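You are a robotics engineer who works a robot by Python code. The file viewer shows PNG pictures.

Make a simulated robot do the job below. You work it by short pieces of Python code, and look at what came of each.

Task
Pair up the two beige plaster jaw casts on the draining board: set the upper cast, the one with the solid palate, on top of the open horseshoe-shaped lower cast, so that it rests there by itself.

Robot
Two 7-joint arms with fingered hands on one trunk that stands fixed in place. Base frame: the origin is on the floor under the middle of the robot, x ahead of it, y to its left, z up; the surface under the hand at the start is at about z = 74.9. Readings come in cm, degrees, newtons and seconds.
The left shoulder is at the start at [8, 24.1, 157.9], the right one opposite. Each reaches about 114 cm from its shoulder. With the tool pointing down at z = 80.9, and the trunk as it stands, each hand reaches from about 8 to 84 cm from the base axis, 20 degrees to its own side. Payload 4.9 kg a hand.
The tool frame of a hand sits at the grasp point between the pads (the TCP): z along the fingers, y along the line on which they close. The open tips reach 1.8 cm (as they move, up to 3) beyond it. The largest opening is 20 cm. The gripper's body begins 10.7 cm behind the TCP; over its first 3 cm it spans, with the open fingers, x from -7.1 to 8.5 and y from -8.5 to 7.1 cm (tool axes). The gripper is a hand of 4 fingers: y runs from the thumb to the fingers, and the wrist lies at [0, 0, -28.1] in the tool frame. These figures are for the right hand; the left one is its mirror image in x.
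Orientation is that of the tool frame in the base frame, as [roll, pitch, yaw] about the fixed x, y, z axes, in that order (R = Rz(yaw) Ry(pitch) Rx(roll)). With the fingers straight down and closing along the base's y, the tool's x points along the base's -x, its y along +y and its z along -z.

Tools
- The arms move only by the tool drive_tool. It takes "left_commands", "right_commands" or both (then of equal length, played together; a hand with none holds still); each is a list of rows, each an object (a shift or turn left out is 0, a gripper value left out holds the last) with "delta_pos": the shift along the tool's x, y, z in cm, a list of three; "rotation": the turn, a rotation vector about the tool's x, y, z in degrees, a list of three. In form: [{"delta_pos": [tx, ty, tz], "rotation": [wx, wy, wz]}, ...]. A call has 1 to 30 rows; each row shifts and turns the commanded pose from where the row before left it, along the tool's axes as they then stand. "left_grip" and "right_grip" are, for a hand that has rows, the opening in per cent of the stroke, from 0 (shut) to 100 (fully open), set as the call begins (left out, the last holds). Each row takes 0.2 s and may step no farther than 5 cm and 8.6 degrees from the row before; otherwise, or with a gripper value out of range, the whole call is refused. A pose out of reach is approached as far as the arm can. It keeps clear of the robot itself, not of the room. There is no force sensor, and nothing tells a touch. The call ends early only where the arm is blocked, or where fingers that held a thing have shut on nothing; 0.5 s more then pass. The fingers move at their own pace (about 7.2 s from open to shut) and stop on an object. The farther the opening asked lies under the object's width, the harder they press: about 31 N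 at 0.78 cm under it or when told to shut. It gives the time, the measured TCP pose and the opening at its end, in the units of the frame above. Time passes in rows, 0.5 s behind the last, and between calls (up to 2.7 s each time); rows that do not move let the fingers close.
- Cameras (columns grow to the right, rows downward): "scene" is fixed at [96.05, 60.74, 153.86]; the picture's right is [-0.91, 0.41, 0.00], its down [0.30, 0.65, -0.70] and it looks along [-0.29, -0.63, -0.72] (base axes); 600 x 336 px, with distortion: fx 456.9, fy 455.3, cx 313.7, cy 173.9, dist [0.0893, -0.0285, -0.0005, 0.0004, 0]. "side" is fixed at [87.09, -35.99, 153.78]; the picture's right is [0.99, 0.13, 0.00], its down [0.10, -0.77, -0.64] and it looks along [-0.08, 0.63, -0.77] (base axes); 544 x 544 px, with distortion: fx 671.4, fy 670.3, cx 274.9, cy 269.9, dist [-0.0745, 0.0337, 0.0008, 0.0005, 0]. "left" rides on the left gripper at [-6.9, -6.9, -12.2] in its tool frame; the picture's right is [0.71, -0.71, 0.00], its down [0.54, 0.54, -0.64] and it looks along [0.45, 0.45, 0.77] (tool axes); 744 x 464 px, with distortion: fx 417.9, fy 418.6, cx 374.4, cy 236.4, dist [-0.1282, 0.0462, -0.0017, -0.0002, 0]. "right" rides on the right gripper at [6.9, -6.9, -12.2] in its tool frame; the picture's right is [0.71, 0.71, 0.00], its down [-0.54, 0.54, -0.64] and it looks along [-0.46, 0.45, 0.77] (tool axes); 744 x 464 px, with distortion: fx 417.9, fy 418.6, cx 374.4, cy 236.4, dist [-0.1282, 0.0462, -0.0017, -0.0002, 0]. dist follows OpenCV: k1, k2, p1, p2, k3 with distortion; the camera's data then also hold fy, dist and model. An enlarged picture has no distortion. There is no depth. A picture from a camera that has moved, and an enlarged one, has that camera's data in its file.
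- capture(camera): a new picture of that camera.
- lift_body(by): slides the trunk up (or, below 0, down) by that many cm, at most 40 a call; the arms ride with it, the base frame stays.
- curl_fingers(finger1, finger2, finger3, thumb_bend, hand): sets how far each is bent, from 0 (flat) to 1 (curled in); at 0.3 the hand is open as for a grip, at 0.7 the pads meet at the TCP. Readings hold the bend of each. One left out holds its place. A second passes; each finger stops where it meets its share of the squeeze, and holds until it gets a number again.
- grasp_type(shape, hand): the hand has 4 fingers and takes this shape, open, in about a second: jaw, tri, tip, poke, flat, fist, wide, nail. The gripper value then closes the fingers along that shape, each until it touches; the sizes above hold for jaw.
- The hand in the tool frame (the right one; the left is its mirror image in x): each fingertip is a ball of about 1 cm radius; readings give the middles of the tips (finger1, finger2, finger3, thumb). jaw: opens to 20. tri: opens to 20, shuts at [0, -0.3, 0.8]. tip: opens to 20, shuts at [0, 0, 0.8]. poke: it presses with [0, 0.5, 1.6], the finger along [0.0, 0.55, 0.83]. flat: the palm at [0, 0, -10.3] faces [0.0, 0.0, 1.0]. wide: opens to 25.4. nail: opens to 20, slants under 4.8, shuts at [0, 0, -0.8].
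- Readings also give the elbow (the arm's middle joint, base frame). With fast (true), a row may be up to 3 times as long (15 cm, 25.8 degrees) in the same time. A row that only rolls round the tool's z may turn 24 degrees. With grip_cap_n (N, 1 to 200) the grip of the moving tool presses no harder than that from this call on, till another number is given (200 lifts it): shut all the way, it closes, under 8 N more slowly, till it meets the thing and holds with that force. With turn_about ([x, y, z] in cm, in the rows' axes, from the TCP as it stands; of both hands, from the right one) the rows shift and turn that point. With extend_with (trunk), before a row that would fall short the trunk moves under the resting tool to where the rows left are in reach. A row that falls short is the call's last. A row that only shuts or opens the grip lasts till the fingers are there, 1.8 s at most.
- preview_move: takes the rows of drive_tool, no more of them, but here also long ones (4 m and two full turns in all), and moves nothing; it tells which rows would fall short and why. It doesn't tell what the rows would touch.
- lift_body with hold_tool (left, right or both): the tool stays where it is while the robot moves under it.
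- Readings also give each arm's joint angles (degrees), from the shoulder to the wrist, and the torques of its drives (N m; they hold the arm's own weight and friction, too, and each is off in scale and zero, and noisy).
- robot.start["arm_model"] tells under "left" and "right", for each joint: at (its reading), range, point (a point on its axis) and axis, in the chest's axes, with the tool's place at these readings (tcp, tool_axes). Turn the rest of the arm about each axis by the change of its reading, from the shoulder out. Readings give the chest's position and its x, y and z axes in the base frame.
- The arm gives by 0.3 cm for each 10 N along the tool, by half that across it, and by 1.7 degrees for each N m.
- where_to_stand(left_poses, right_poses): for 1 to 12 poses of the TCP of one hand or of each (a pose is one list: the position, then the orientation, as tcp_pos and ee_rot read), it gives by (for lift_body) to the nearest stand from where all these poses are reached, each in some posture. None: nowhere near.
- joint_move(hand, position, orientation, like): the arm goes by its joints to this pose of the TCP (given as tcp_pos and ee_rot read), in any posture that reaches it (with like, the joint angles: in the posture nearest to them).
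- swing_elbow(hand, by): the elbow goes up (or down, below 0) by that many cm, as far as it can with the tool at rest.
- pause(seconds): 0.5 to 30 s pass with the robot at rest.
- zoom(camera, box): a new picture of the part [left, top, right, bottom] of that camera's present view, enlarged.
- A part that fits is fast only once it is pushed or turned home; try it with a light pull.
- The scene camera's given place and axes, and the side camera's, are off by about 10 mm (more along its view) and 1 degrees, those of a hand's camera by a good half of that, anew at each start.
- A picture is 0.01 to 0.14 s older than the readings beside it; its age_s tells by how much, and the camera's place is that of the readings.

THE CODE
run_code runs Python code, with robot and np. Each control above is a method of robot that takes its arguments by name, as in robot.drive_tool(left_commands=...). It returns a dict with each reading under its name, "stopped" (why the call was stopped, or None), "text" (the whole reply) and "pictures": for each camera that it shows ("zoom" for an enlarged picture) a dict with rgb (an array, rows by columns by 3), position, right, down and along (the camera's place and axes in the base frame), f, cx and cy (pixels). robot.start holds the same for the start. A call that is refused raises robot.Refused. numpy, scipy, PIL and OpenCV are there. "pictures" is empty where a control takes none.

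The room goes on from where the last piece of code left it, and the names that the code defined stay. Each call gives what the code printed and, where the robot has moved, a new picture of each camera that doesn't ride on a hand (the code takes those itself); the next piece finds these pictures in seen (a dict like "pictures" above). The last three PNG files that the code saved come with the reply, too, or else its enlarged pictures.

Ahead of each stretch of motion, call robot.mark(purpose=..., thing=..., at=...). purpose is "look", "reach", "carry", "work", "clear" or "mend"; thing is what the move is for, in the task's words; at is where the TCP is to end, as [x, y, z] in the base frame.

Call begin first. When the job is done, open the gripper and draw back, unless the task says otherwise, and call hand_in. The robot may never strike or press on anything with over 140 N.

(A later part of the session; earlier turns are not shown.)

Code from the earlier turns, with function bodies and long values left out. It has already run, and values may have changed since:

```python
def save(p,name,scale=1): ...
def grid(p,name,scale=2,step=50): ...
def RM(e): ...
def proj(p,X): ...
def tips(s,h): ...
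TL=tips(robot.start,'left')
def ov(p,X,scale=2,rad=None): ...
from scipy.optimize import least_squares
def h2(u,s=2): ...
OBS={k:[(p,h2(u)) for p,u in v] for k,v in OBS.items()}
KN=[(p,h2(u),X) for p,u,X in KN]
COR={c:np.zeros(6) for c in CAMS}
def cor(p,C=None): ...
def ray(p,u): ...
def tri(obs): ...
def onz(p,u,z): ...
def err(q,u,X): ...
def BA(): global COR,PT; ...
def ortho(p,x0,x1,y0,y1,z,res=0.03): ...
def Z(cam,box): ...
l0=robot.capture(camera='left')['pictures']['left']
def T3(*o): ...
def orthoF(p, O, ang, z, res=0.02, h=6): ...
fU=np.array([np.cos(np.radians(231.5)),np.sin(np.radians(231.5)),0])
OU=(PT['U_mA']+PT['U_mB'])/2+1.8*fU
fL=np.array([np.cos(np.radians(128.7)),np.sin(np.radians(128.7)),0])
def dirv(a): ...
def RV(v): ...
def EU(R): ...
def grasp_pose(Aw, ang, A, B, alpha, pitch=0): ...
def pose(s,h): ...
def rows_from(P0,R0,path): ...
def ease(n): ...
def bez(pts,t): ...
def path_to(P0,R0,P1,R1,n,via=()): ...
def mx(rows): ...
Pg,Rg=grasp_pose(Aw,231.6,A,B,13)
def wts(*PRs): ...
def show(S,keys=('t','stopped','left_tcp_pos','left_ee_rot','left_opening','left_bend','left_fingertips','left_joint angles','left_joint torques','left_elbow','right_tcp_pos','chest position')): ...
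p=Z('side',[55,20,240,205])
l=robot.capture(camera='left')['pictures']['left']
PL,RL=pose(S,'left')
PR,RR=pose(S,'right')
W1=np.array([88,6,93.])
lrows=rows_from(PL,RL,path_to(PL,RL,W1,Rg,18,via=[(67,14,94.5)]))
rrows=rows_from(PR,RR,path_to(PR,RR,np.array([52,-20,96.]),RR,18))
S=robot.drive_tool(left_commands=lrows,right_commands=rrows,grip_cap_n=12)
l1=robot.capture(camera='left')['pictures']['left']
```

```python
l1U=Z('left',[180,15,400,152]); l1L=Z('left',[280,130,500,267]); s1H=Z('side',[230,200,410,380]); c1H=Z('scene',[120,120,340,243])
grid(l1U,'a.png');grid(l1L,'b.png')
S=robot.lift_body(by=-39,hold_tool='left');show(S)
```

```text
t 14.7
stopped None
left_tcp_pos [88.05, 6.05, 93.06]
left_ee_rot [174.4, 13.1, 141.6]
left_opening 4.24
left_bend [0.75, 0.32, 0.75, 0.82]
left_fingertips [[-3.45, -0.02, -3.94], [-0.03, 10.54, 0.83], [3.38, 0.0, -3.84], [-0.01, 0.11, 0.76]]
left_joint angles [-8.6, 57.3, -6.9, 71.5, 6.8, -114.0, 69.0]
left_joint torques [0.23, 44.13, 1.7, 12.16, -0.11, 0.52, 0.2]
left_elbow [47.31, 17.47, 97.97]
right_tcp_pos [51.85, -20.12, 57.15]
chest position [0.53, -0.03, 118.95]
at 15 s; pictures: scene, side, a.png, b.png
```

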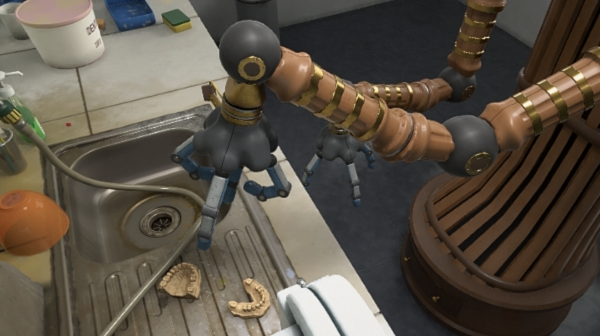

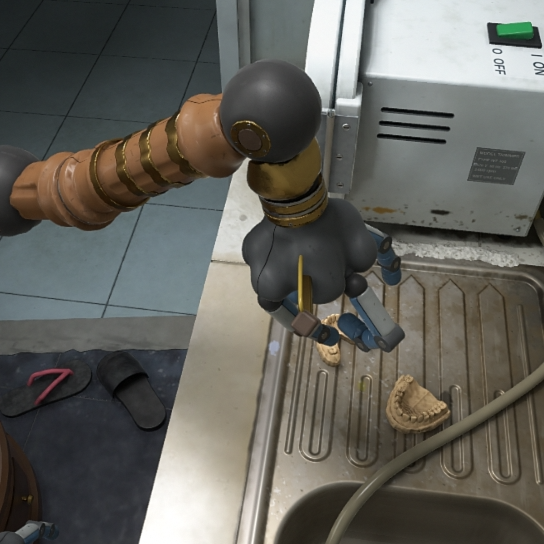

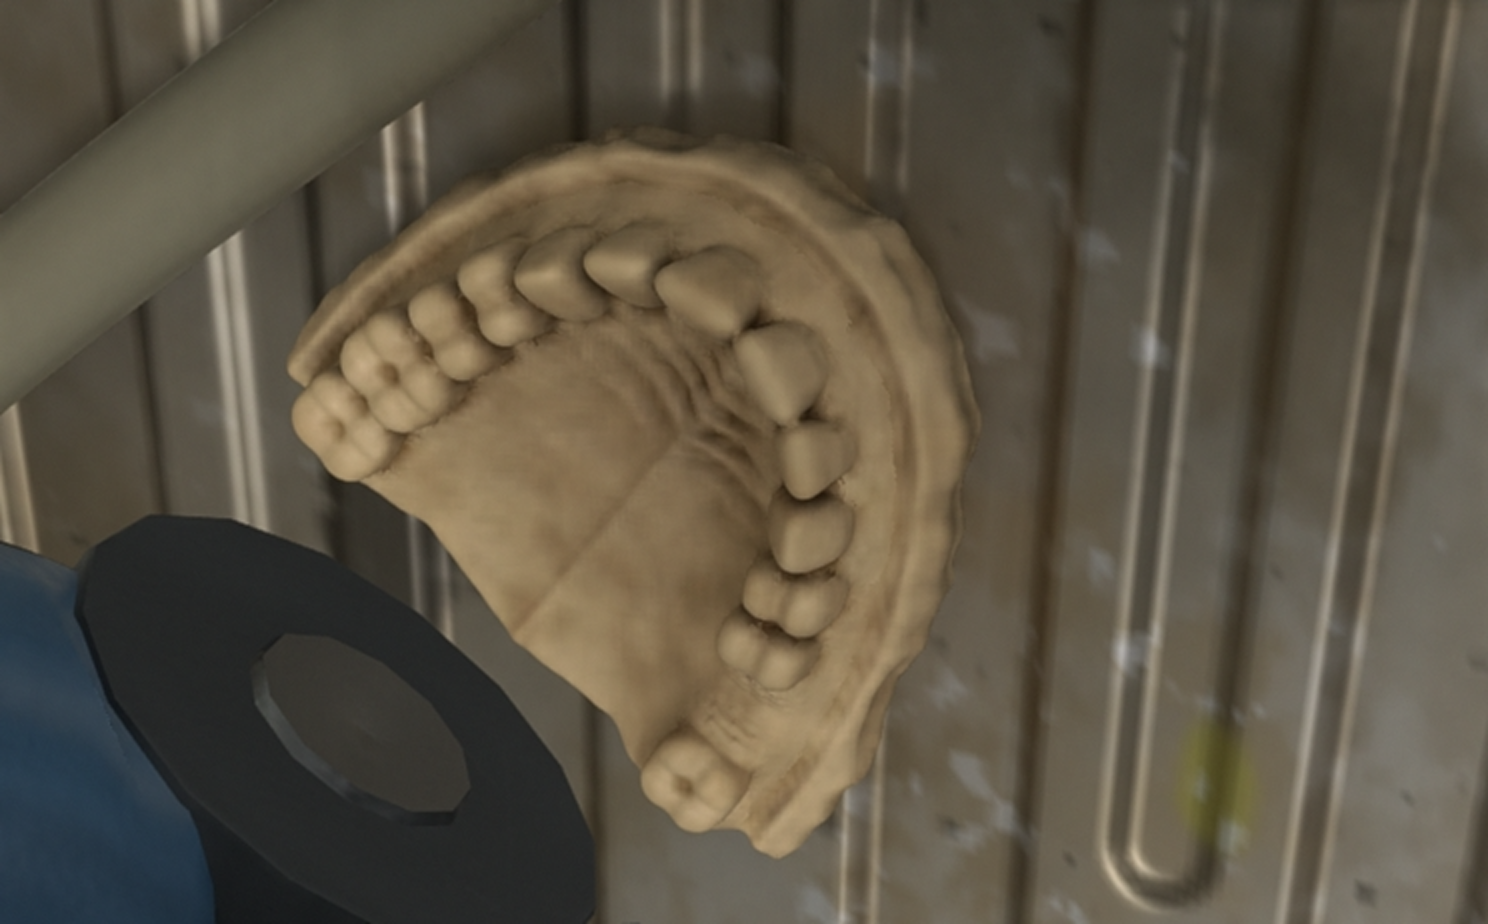

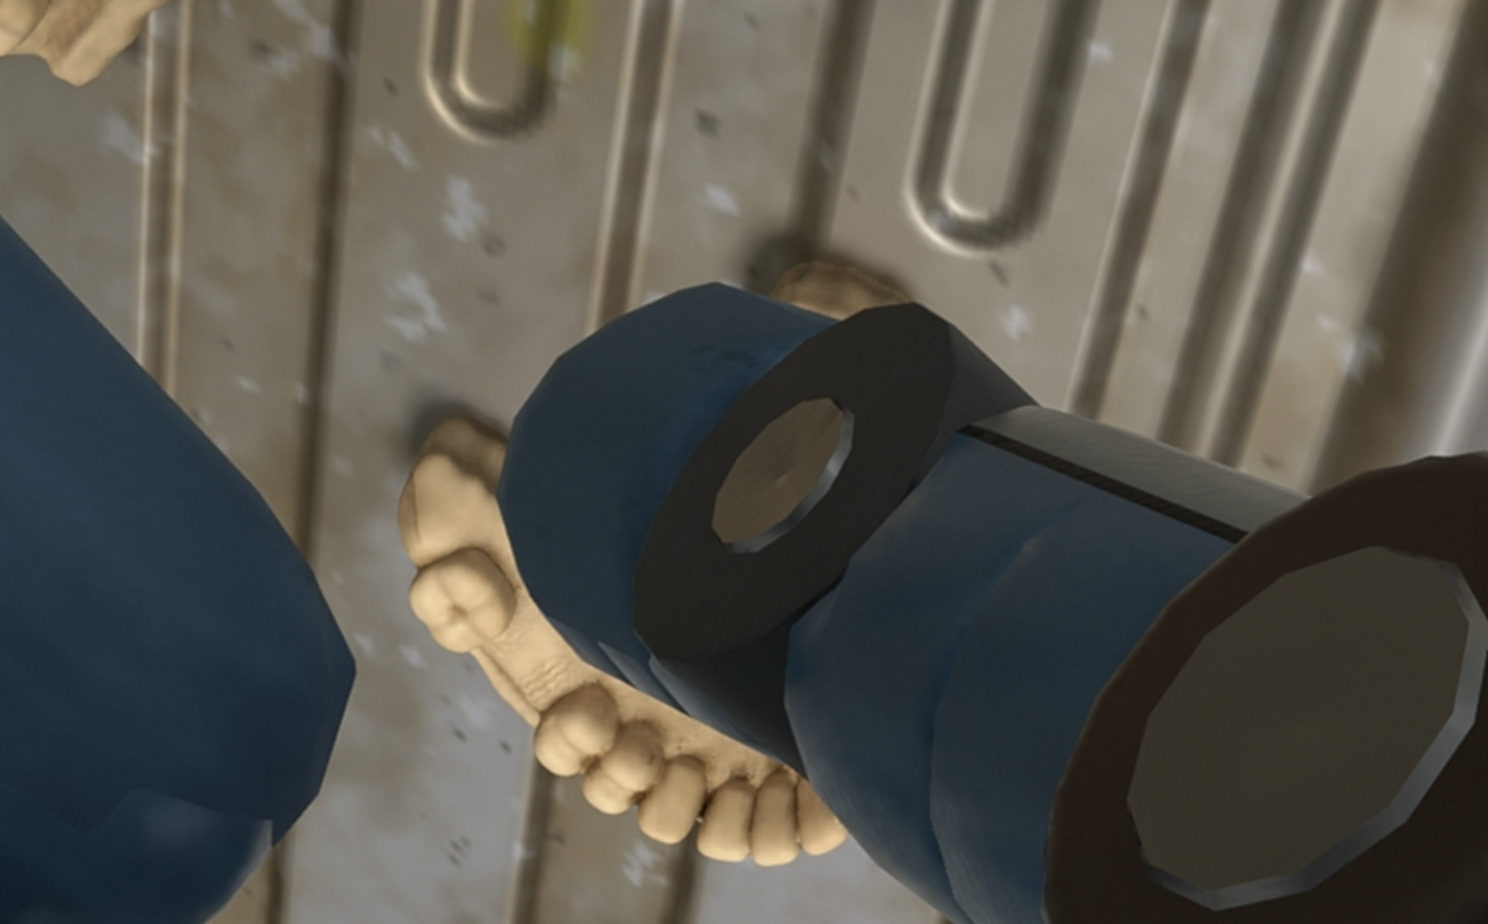

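```python
for n,p,u in [('U_mA',l1U,(684,785)),('U_mB',l1U,(337,430)),('U_mB1',l1U,(390,374)),('U_back',l1U,(516,638)),('U_i1',l1U,(697,313)),('U_i2',l1U,(760,385)),('L_m2',l1L,(457,610)),('b_dark',l1L,(707,122)),('b_w2',l1L,(719,199)),('b_w4',l1L,(1015,320))]:
    OBS[n].append((p,h2(u)))
CAMS=['side','scene','right','left'];COR['left']=np.zeros(6)
def BA():
    global COR,PT
    names=list(OBS); x0=np.r_[np.concatenate([COR[c] for c in CAMS]),np.concatenate([tri(OBS[n]) for n in names])];k=6*len(CAMS)
    def f(x):
        C={c:x[6*i:6*i+6] for i,c in enumerate(CAMS)}; R=[]
        for c in CAMS: R+=list(C[c]/(np.array([.6,.6,1.,.6,.6,.6])*(1 if c in('side','scene') else .55)))
        for i,n in enumerate(names):
            X=x[k+3*i:k+3+3*i]
            for p,u in OBS[n]: R+=list(err(cor(p,C),u,X)/.04)
        for p,u,X in KN: R+=list(err(cor(p,C),u,X)/.2)
        return np.array(R)
    s=least_squares(f,x0); x=s.x
    COR={c:x[6*i:6*i+6] for i,c in enumerate(CAMS)}; PT={n:x[k+3*i:k+3+3*i] for i,n in enumerate(names)}
    sd=np.sqrt(np.diag(np.linalg.inv(s.jac.T@s.jac)))
    print(COR,s.cost)
    for i,n in enumerate(names): print(n,PT[n],sd[k+3*i:k+3+3*i],[round(float(np.linalg.norm(err(cor(p),u,PT[n]))),2) for p,u in OBS[n]])
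BA()
OU2=(PT['U_mA']+PT['U_mB'])/2+1.8*fU; print(OU,OU2)
assert np.linalg.norm(OU2-OU)<0.6
OU=OU2;OL=(PT['L_m1']+PT['L_m2'])/2+1.8*fL
A=np.array([0,.15,.75]);B=np.array([0,9.0,.85])
Aw=OU+4.9*fU;Aw[2]=76.05
Pg,Rg=grasp_pose(Aw,231.6,A,B,14.5)
print(Pg,np.linalg.norm(Pg+Rg@[0,0,-28.1]-[7.9,23.95,111]))
Ppre=Pg+0.8*fU+[0,0,2.2]
robot.mark(purpose='reach',thing='upper cast',at=[float(v) for v in Pg])
S=robot.lift_body(by=-8);show(S)
PL,RL=pose(S,'left')
path=path_to(PL,RL,Ppre,Rg,10,via=[(Ppre[0],Ppre[1],84.5)])
for P,R in path: print(P+R@A,P+R@[0,10.54,.83])
lrows=rows_from(PL,RL,path);print(mx(lrows))
print(robot.preview_move(left_commands=lrows)['text'])
```

```text
{'side': array([ 0.34, -0.04,  0.6 ,  0.13,  0.13, -0.39]), 'scene': array([-0.54,  0.22,  0.6 , -0.29,  0.09,  0.75]), 'right': array([ 0.04,  0.12, -0.61,  0.05,  0.11,  0.01]), 'left': array([-0.18,  0.21,  1.23,  0.02, -0.14, -0.21])} 25.215173568712494
U_mA [99.08 10.99 77.49] [0.14 0.13 0.21] [0.01, 0.03, 0.02, 0.03]
U_mB [103.3    7.68  77.47] [0.16 0.14 0.22] [0.04, 0.03, 0.03, 0.01]
U_mB1 [102.53   6.9   77.56] [0.15 0.14 0.22] [0.04, 0.03, 0.06, 0.02]
U_back [101.97  10.18  76.17] [0.15 0.14 0.22] [0.02, 0.03, 0.05, 0.07]
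U_i1 [98.69  5.45 78.08] [0.14 0.13 0.21] [0.07, 0.07, 0.02, 0.02]
U_i2 [97.97  6.07 78.05] [0.14 0.13 0.21] [0.04, 0.02, 0.01, 0.03]
U_cA [98.56 12.38 75.84] [0.15 0.13 0.22] [0.09, 0.09]
U_cB [104.53   7.5   76.37] [0.16 0.14 0.23] [0.0, 0.0]
L_m1 [88.87 14.13 77.48] [0.12 0.12 0.19] [0.03, 0.02, 0.03]
L_m2 [92.87 17.33 77.49] [0.13 0.12 0.2 ] [0.01, 0.01, 0.02, 0.02]
L_notch [89.38 17.67 76.  ] [0.12 0.12 0.2 ] [0.0, 0.0]
b_dark [91.2  11.6  74.75] [0.13 0.12 0.21] [0.02, 0.01, 0.01, 0.01]
b_w1 [91.46 14.06 74.74] [0.13 0.12 0.21] [0.02, 0.01, 0.02]
b_w2 [90.9  12.52 74.74] [0.13 0.12 0.21] [0.02, 0.0, 0.01, 0.01]
b_w3 [91.23 15.61 74.72] [0.13 0.12 0.21] [0.0, 0.0]
b_w4 [87.13 13.08 74.99] [0.12 0.12 0.2 ] [0.02, 0.01, 0.02, 0.0]
[100.09   7.99  77.44] [100.07   7.93  77.48]
[96.77  4.08 76.77] 84.93156532045556
t 16.3
stopped None
left_tcp_pos [88.06, 6.1, 85.21]
left_ee_rot [174.4, 13.1, 141.6]
left_opening 4.24
left_bend [0.75, 0.32, 0.75, 0.82]
left_fingertips [[-3.45, -0.02, -3.94], [-0.03, 10.54, 0.83], [3.38, 0.0, -3.84], [-0.01, 0.11, 0.76]]
left_joint angles [-8.6, 57.3, -7.0, 71.5, 6.9, -114.0, 69.0]
left_joint torques [0.37, 43.49, 1.75, 11.79, -0.06, 0.54, 0.11]
left_elbow [47.5, 17.82, 90.38]
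right_tcp_pos [51.75, -20.16, 49.1]
chest position [0.48, 0.06, 110.94]
[88.72  6.04 84.46] [94.99 14.28 85.35]
[89.82  5.68 84.32] [96.1  13.92 85.14]
[91.36  5.18 84.  ] [97.66 13.41 84.73]
[93.02  4.64 83.43] [99.35 12.86 84.04]
[94.48  4.16 82.58] [100.84  12.36  83.05]
[95.55  3.8  81.5 ] [101.93  11.99  81.83]
[96.18  3.59 80.33] [102.59  11.76  80.54]
[96.45  3.5  79.26] [102.88  11.66  79.38]
[96.52  3.47 78.52] [102.96  11.62  78.58]
[96.52  3.47 78.25] [102.97  11.61  78.29]
(np.float64(1.8326596024617683), np.float64(0.7951890650740557))
every row is in reach
left fingertips at the last pose, as now bent (base frame): [[98.0, 1.9, 83.4], [102.9, 11.5, 78.1], [92.9, 6.0, 81.7], [96.4, 3.3, 78.0]]
at 16 s; pictures: scene, side
```

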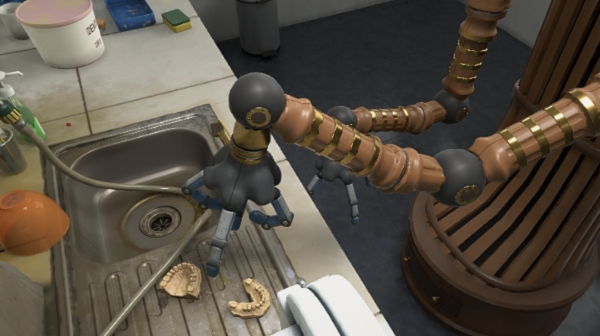

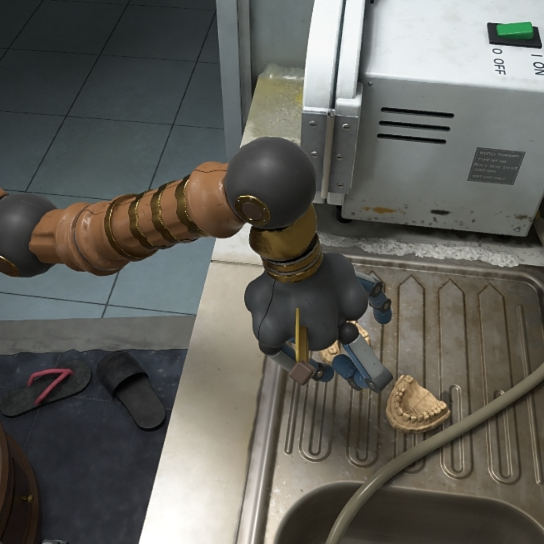

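```python
S2=S
l2=robot.capture(camera='left')['pictures']['left'];l2['cam']='left';l1['cam']='left';l0['cam']='left'
l2U=Z('left',[100,0,420,200])
s2H=Z('side',[290,265,470,445]); c2H=Z('scene',[140,190,360,313])
T2=tips(S,'left')
save(ov(cor(s2H),T2,2,1),'a.png');save(ov(cor(c2H),T2,3,1),'b.png')
save(np.vstack([ov(l0,TL,2,1)[500:],ov(cor(l2),np.r_[T2,[PT[k] for k in PT]],2,None)]),'c.png')
```

```text
at 16 s; pictures: a.png, b.png, c.png
```

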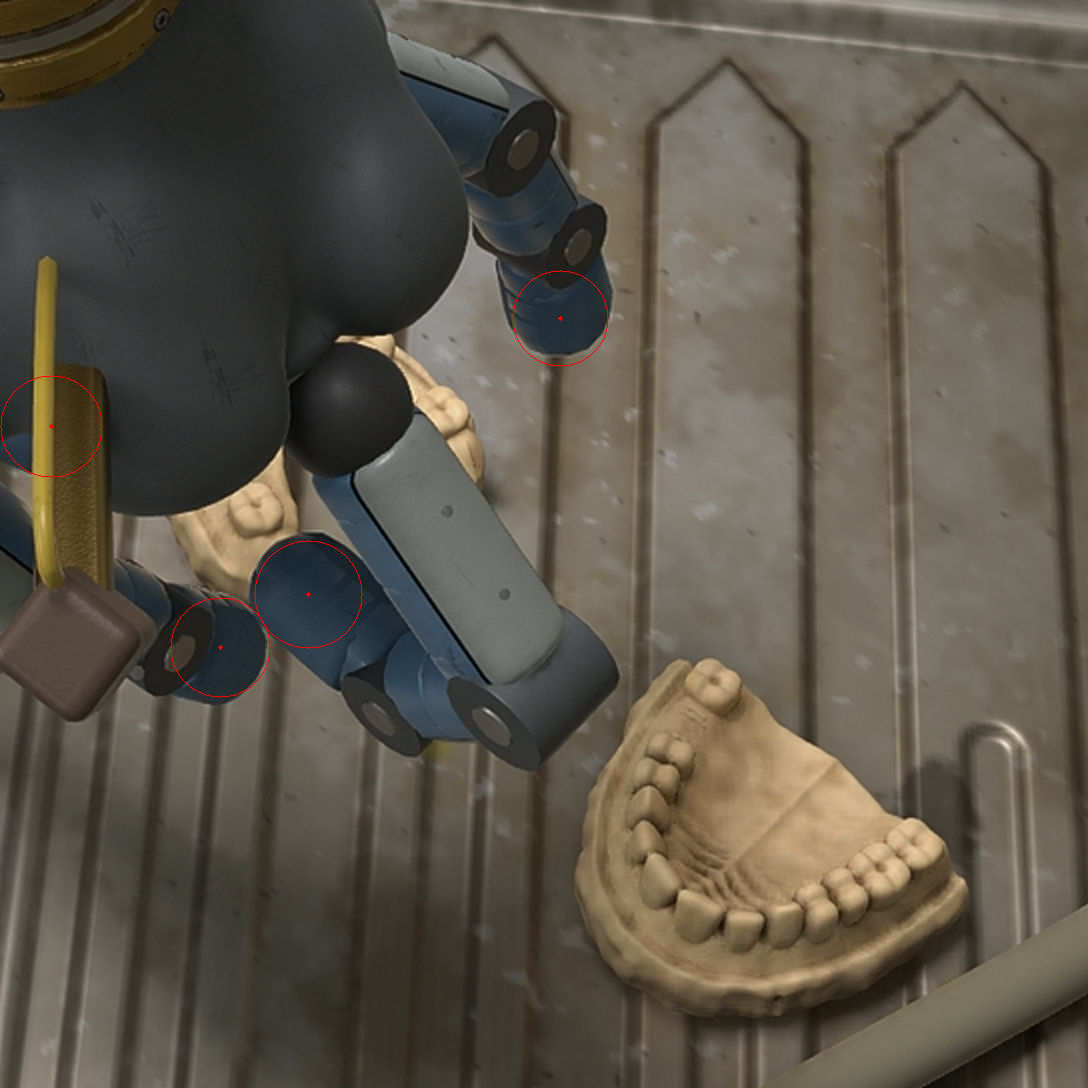

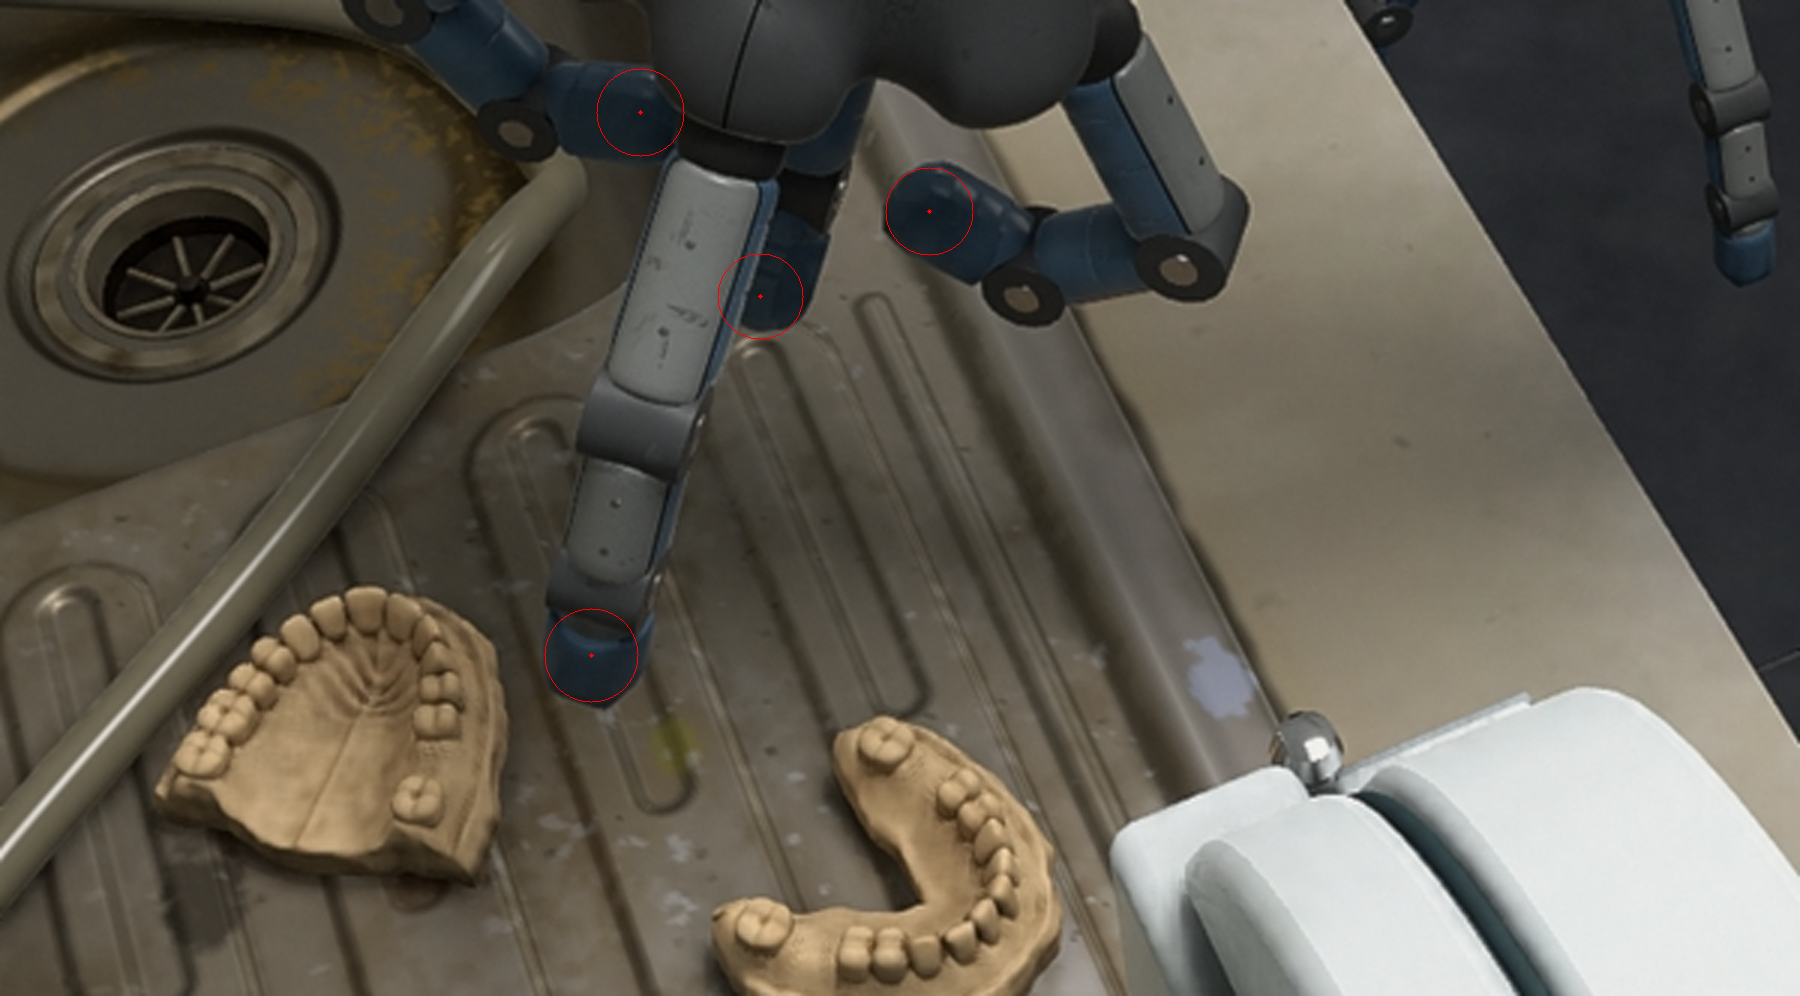

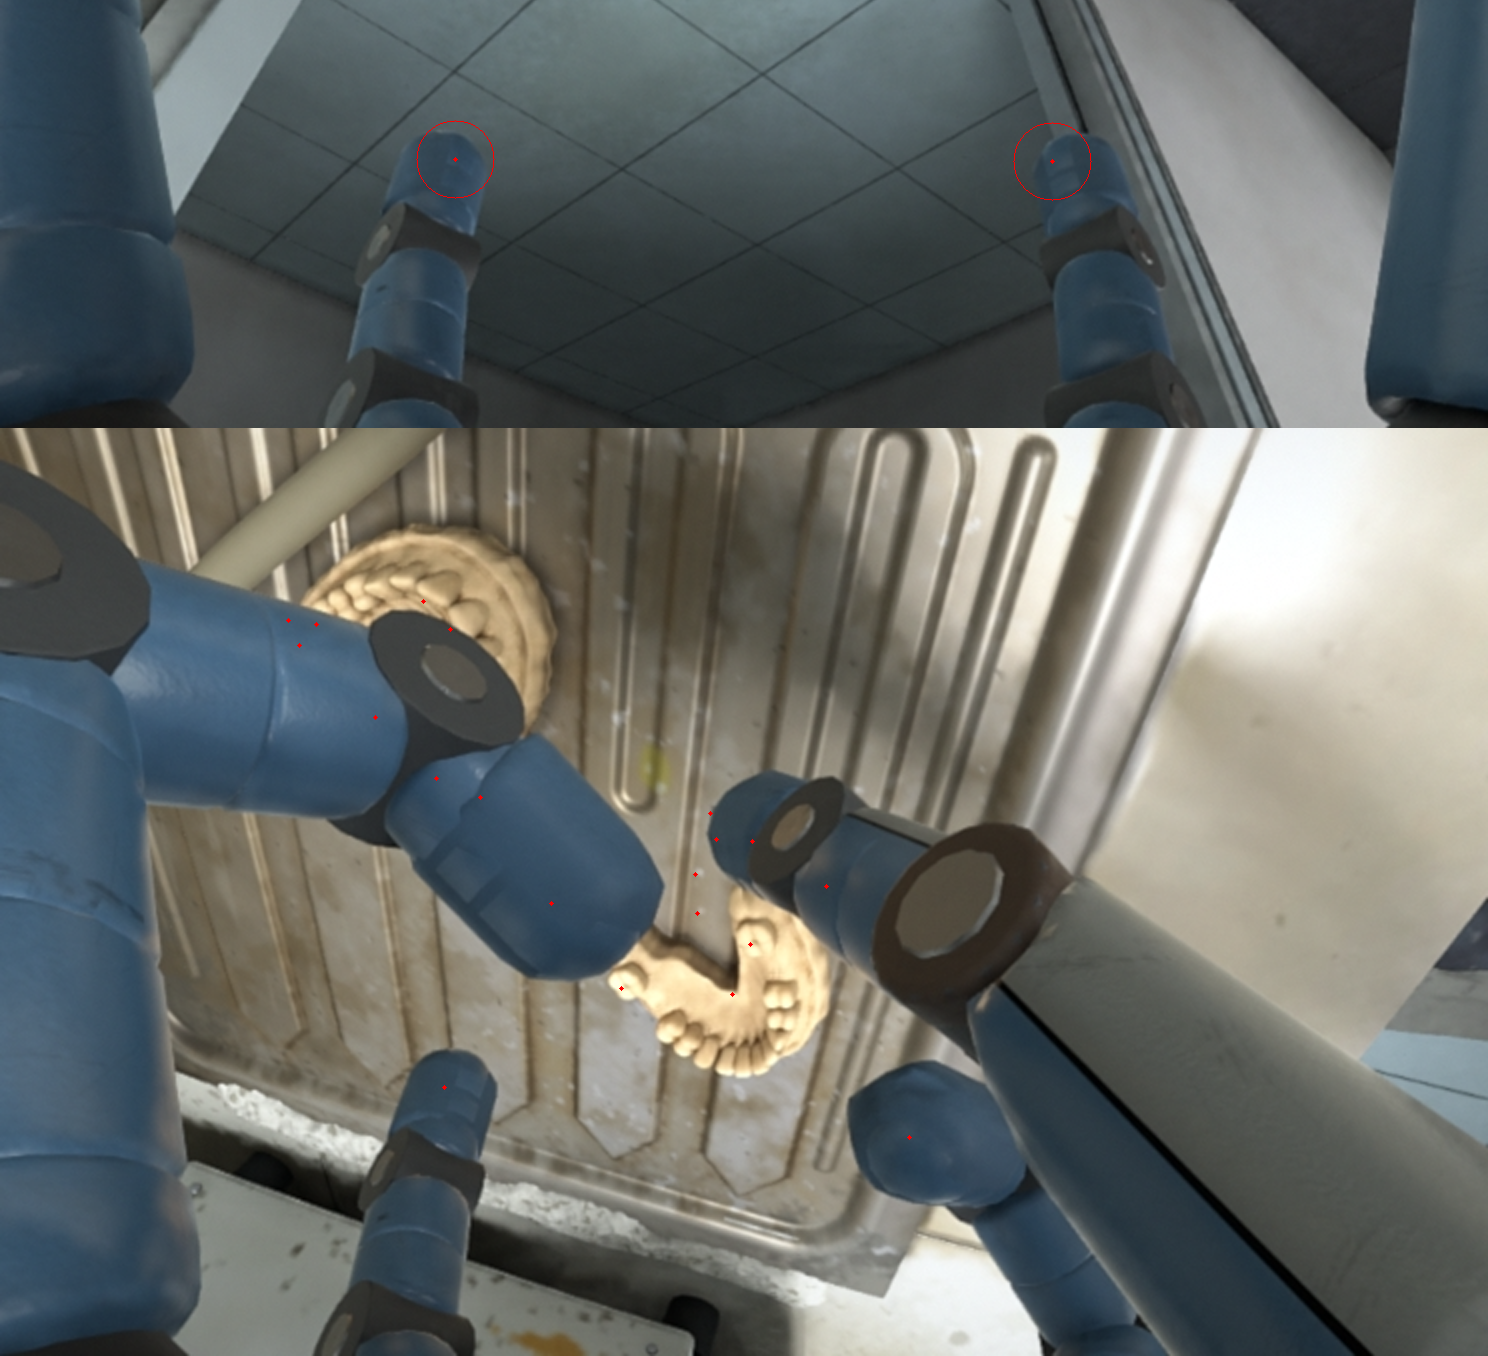

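```python
S=robot.drive_tool(left_commands=lrows);show(S);S3=S
print(Ppre,EU(Rg))
T3_=tips(S,'left');print(T3_)
l3=robot.capture(camera='left')['pictures']['left'];l3['cam']='left'
s3=Z('side',[350,335,480,465]); c3=Z('scene',[105,236,255,320])
save(ov(cor(s3),T3_,2,1),'a.png');save(ov(cor(c3),T3_,3,1),'b.png')
save(ov(cor(l3),np.r_[T3_,[PT[k] for k in PT]],2,None),'c.png')
```

```text
t 18.6
stopped None
left_tcp_pos [96.29, 3.55, 78.78]
left_ee_rot [179.6, 14.2, 141.7]
left_opening 4.24
left_bend [0.75, 0.32, 0.75, 0.82]
left_fingertips [[-3.45, -0.02, -3.94], [-0.03, 10.54, 0.83], [3.38, 0.0, -3.84], [-0.01, 0.11, 0.76]]
left_joint angles [-10.0, 68.6, -3.9, 38.2, 9.6, -93.4, 65.3]
left_joint torques [-0.05, 47.22, 1.31, 13.68, 0.15, 0.34, 0.13]
left_elbow [50.64, 16.16, 98.57]
right_tcp_pos [51.75, -20.22, 49.12]
chest position [0.53, 0.05, 110.93]
[96.28  3.46 78.97] [179.35  14.5  141.6 ]
[[ 98.13   2.04  83.45]
 [102.99  11.69  78.05]
 [ 92.96   6.14  81.67]
 [ 96.52   3.52  78.05]]
at 19 s; pictures: scene, side, a.png, b.png, c.png
```

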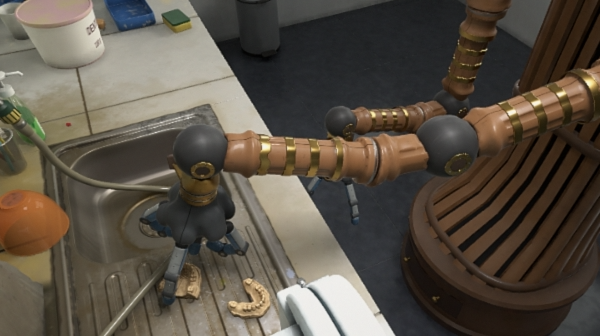

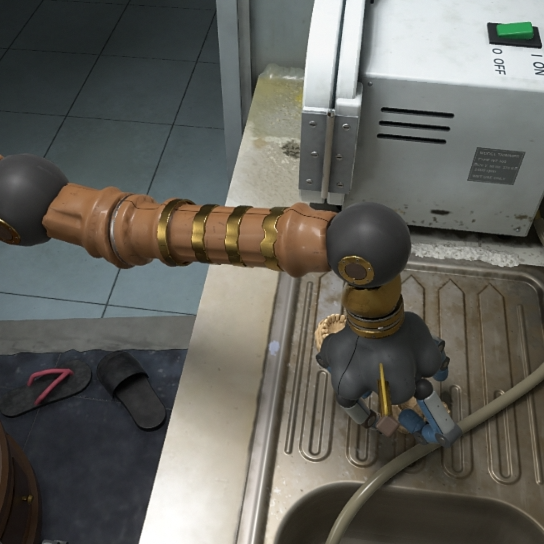

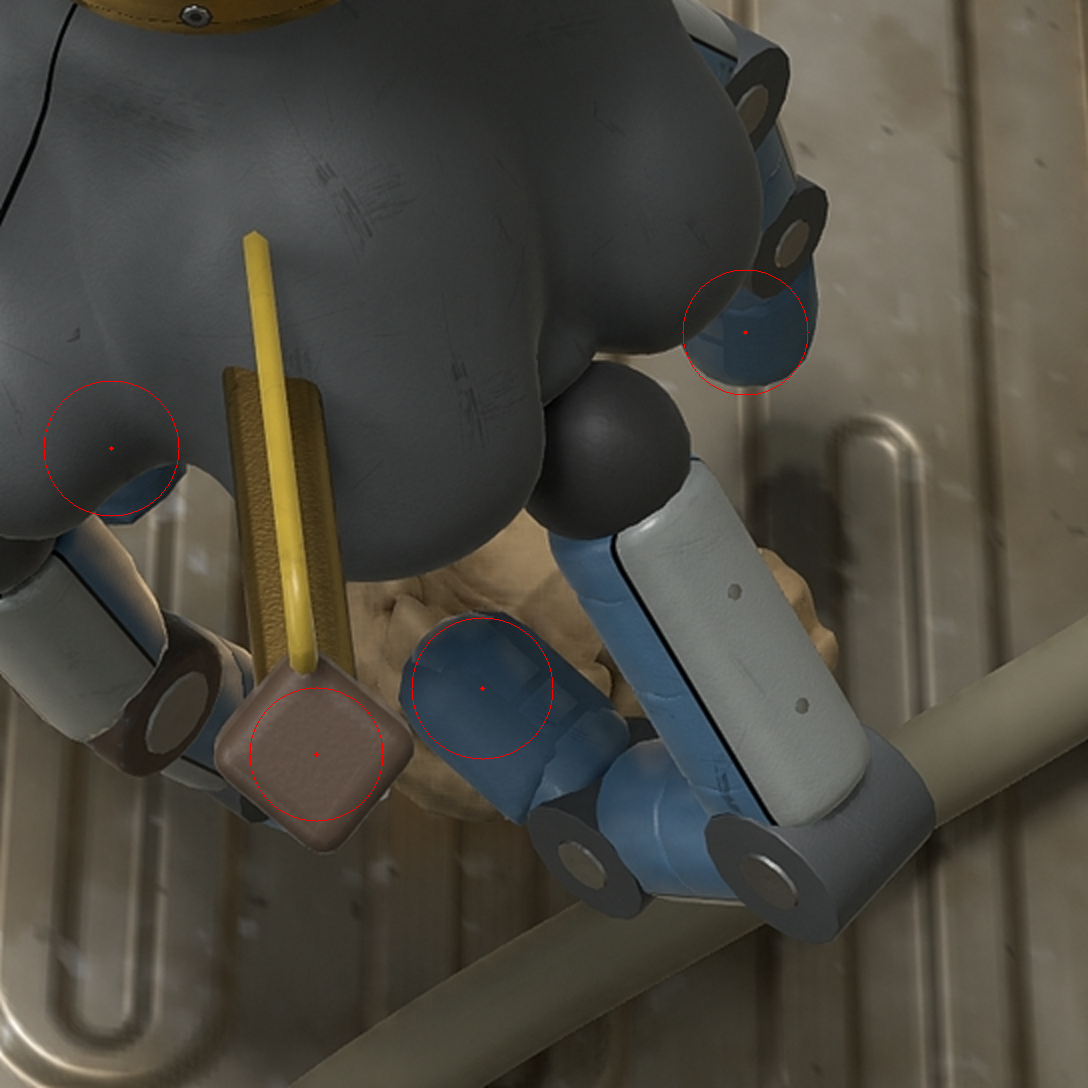

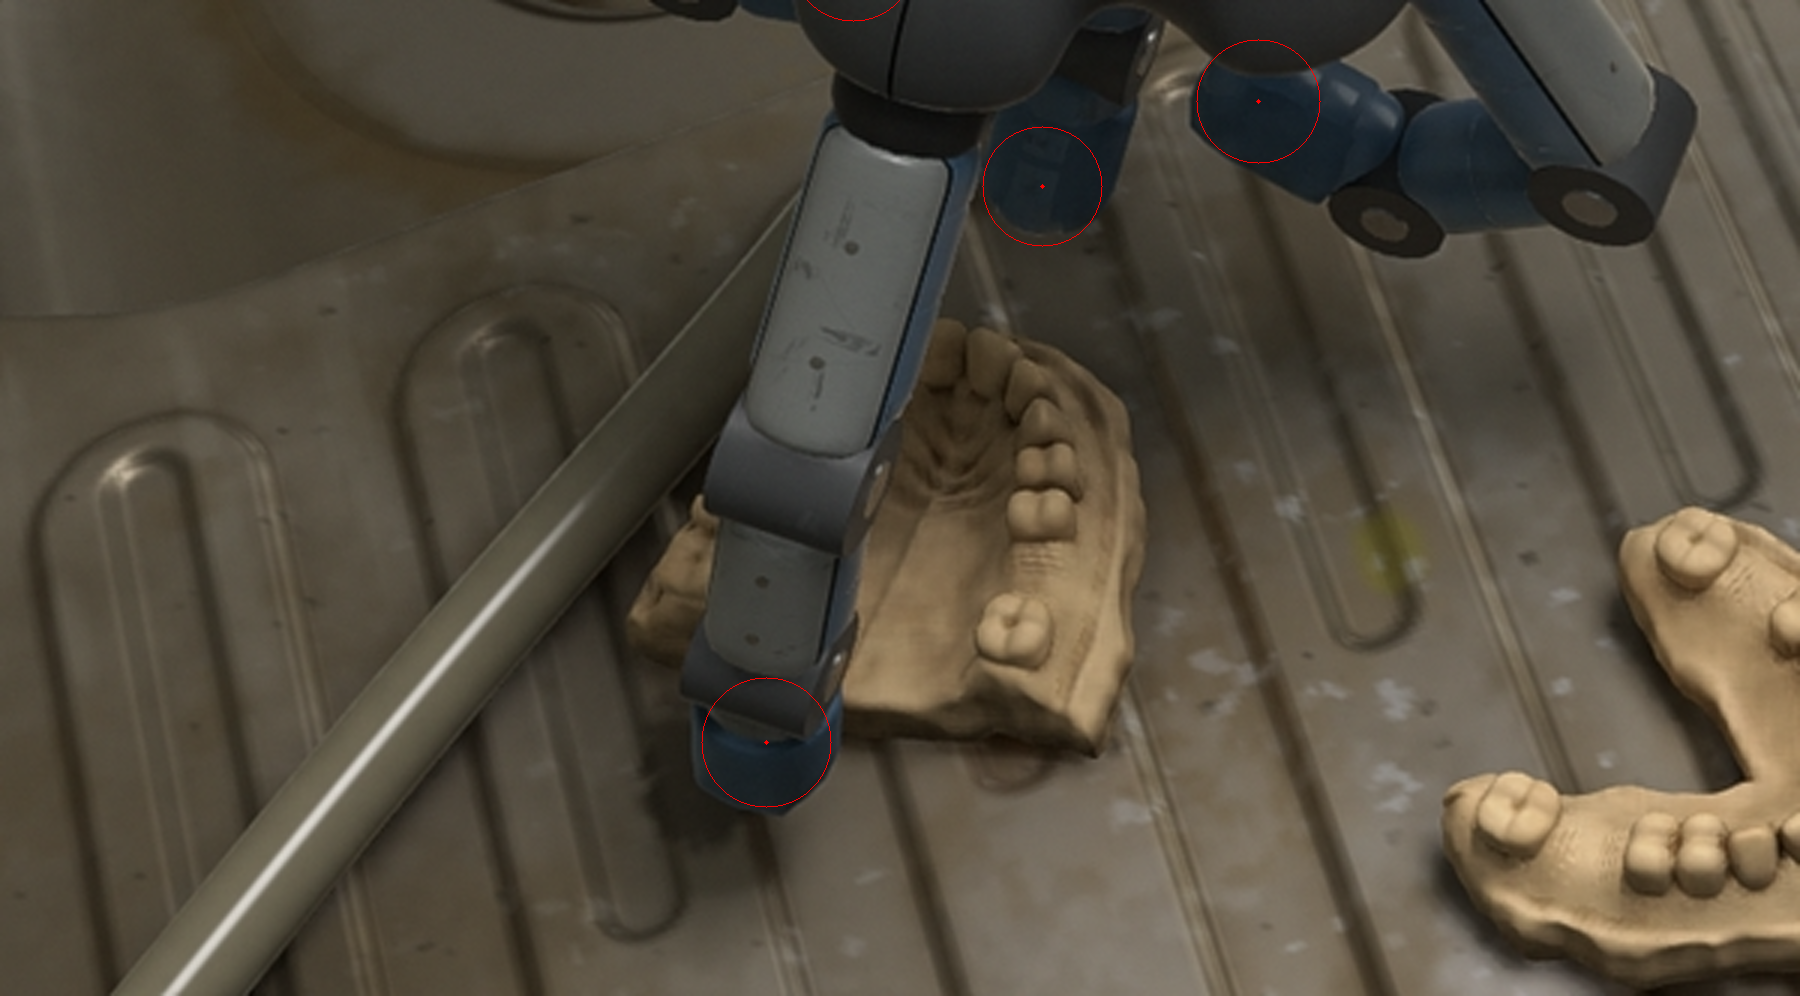

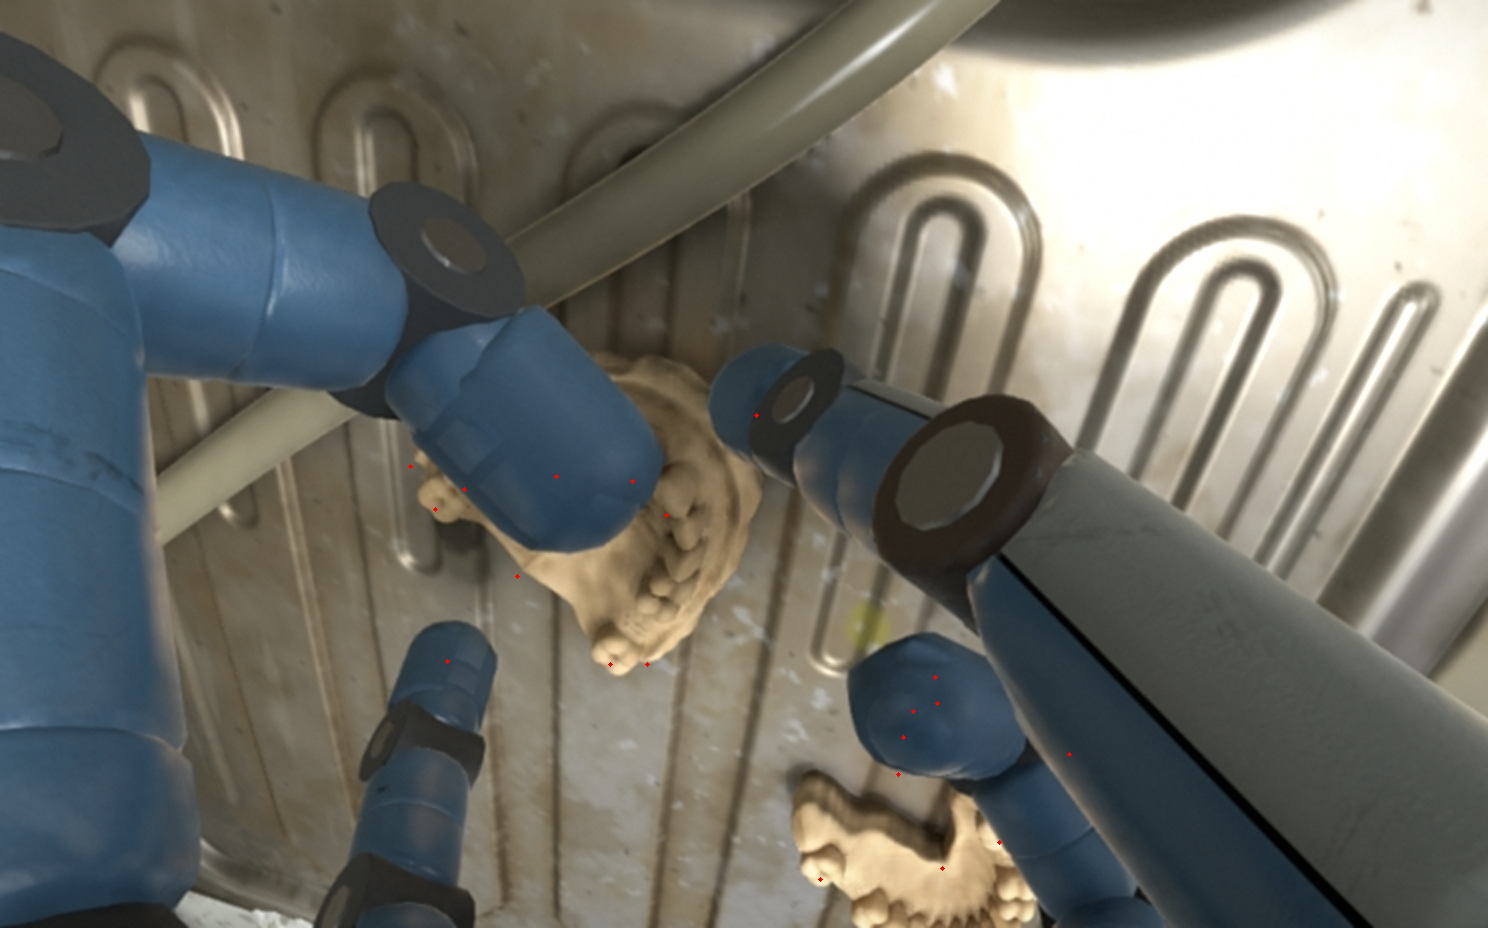

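```python
PL,RL=pose(S,'left')
P1=PL+[0.43,0.47,-2.12]
lrows=rows_from(PL,RL,path_to(PL,RL,P1,RL,5,via=[PL+[0.1,0.1,-1.4]]))
S=robot.drive_tool(left_commands=lrows);show(S);S4=S
print(P1);print(tips(S,'left'))
def look(S,sb=[350,335,480,465],cb=[105,236,255,320],lb=[170,130,490,330]):
    T=tips(S,'left')
    s=Z('side',sb); c=Z('scene',cb); l=Z('left',lb)
    save(ov(cor(s),T,2,1),'a.png');save(ov(cor(c),T,3,1),'b.png');grid(l,'c.png')
    return s,c,l
s4,c4,l4=look(S)
```

```text
t 20.0
stopped None
left_tcp_pos [96.67, 3.84, 76.73]
left_ee_rot [179.6, 14.3, 141.5]
left_opening 4.22
left_bend [0.75, 0.32, 0.75, 0.82]
left_fingertips [[-3.45, -0.02, -3.94], [-0.03, 10.54, 0.83], [3.38, 0.0, -3.84], [-0.01, 0.11, 0.76]]
left_joint angles [-9.8, 68.5, -3.8, 35.4, 9.5, -90.6, 64.5]
left_joint torques [0.24, 46.46, 1.34, 12.51, -0.05, 0.44, 0.14]
left_elbow [50.38, 16.41, 98.56]
right_tcp_pos [51.73, -20.22, 49.13]
chest position [0.5, 0.04, 110.94]
[96.72  4.02 76.66]
[[ 98.5    2.33  81.4 ]
 [103.4   11.96  76.  ]
 [ 93.35   6.45  79.62]
 [ 96.9    3.81  76.  ]]
at 20 s; pictures: scene, side, a.png, b.png, c.png
```

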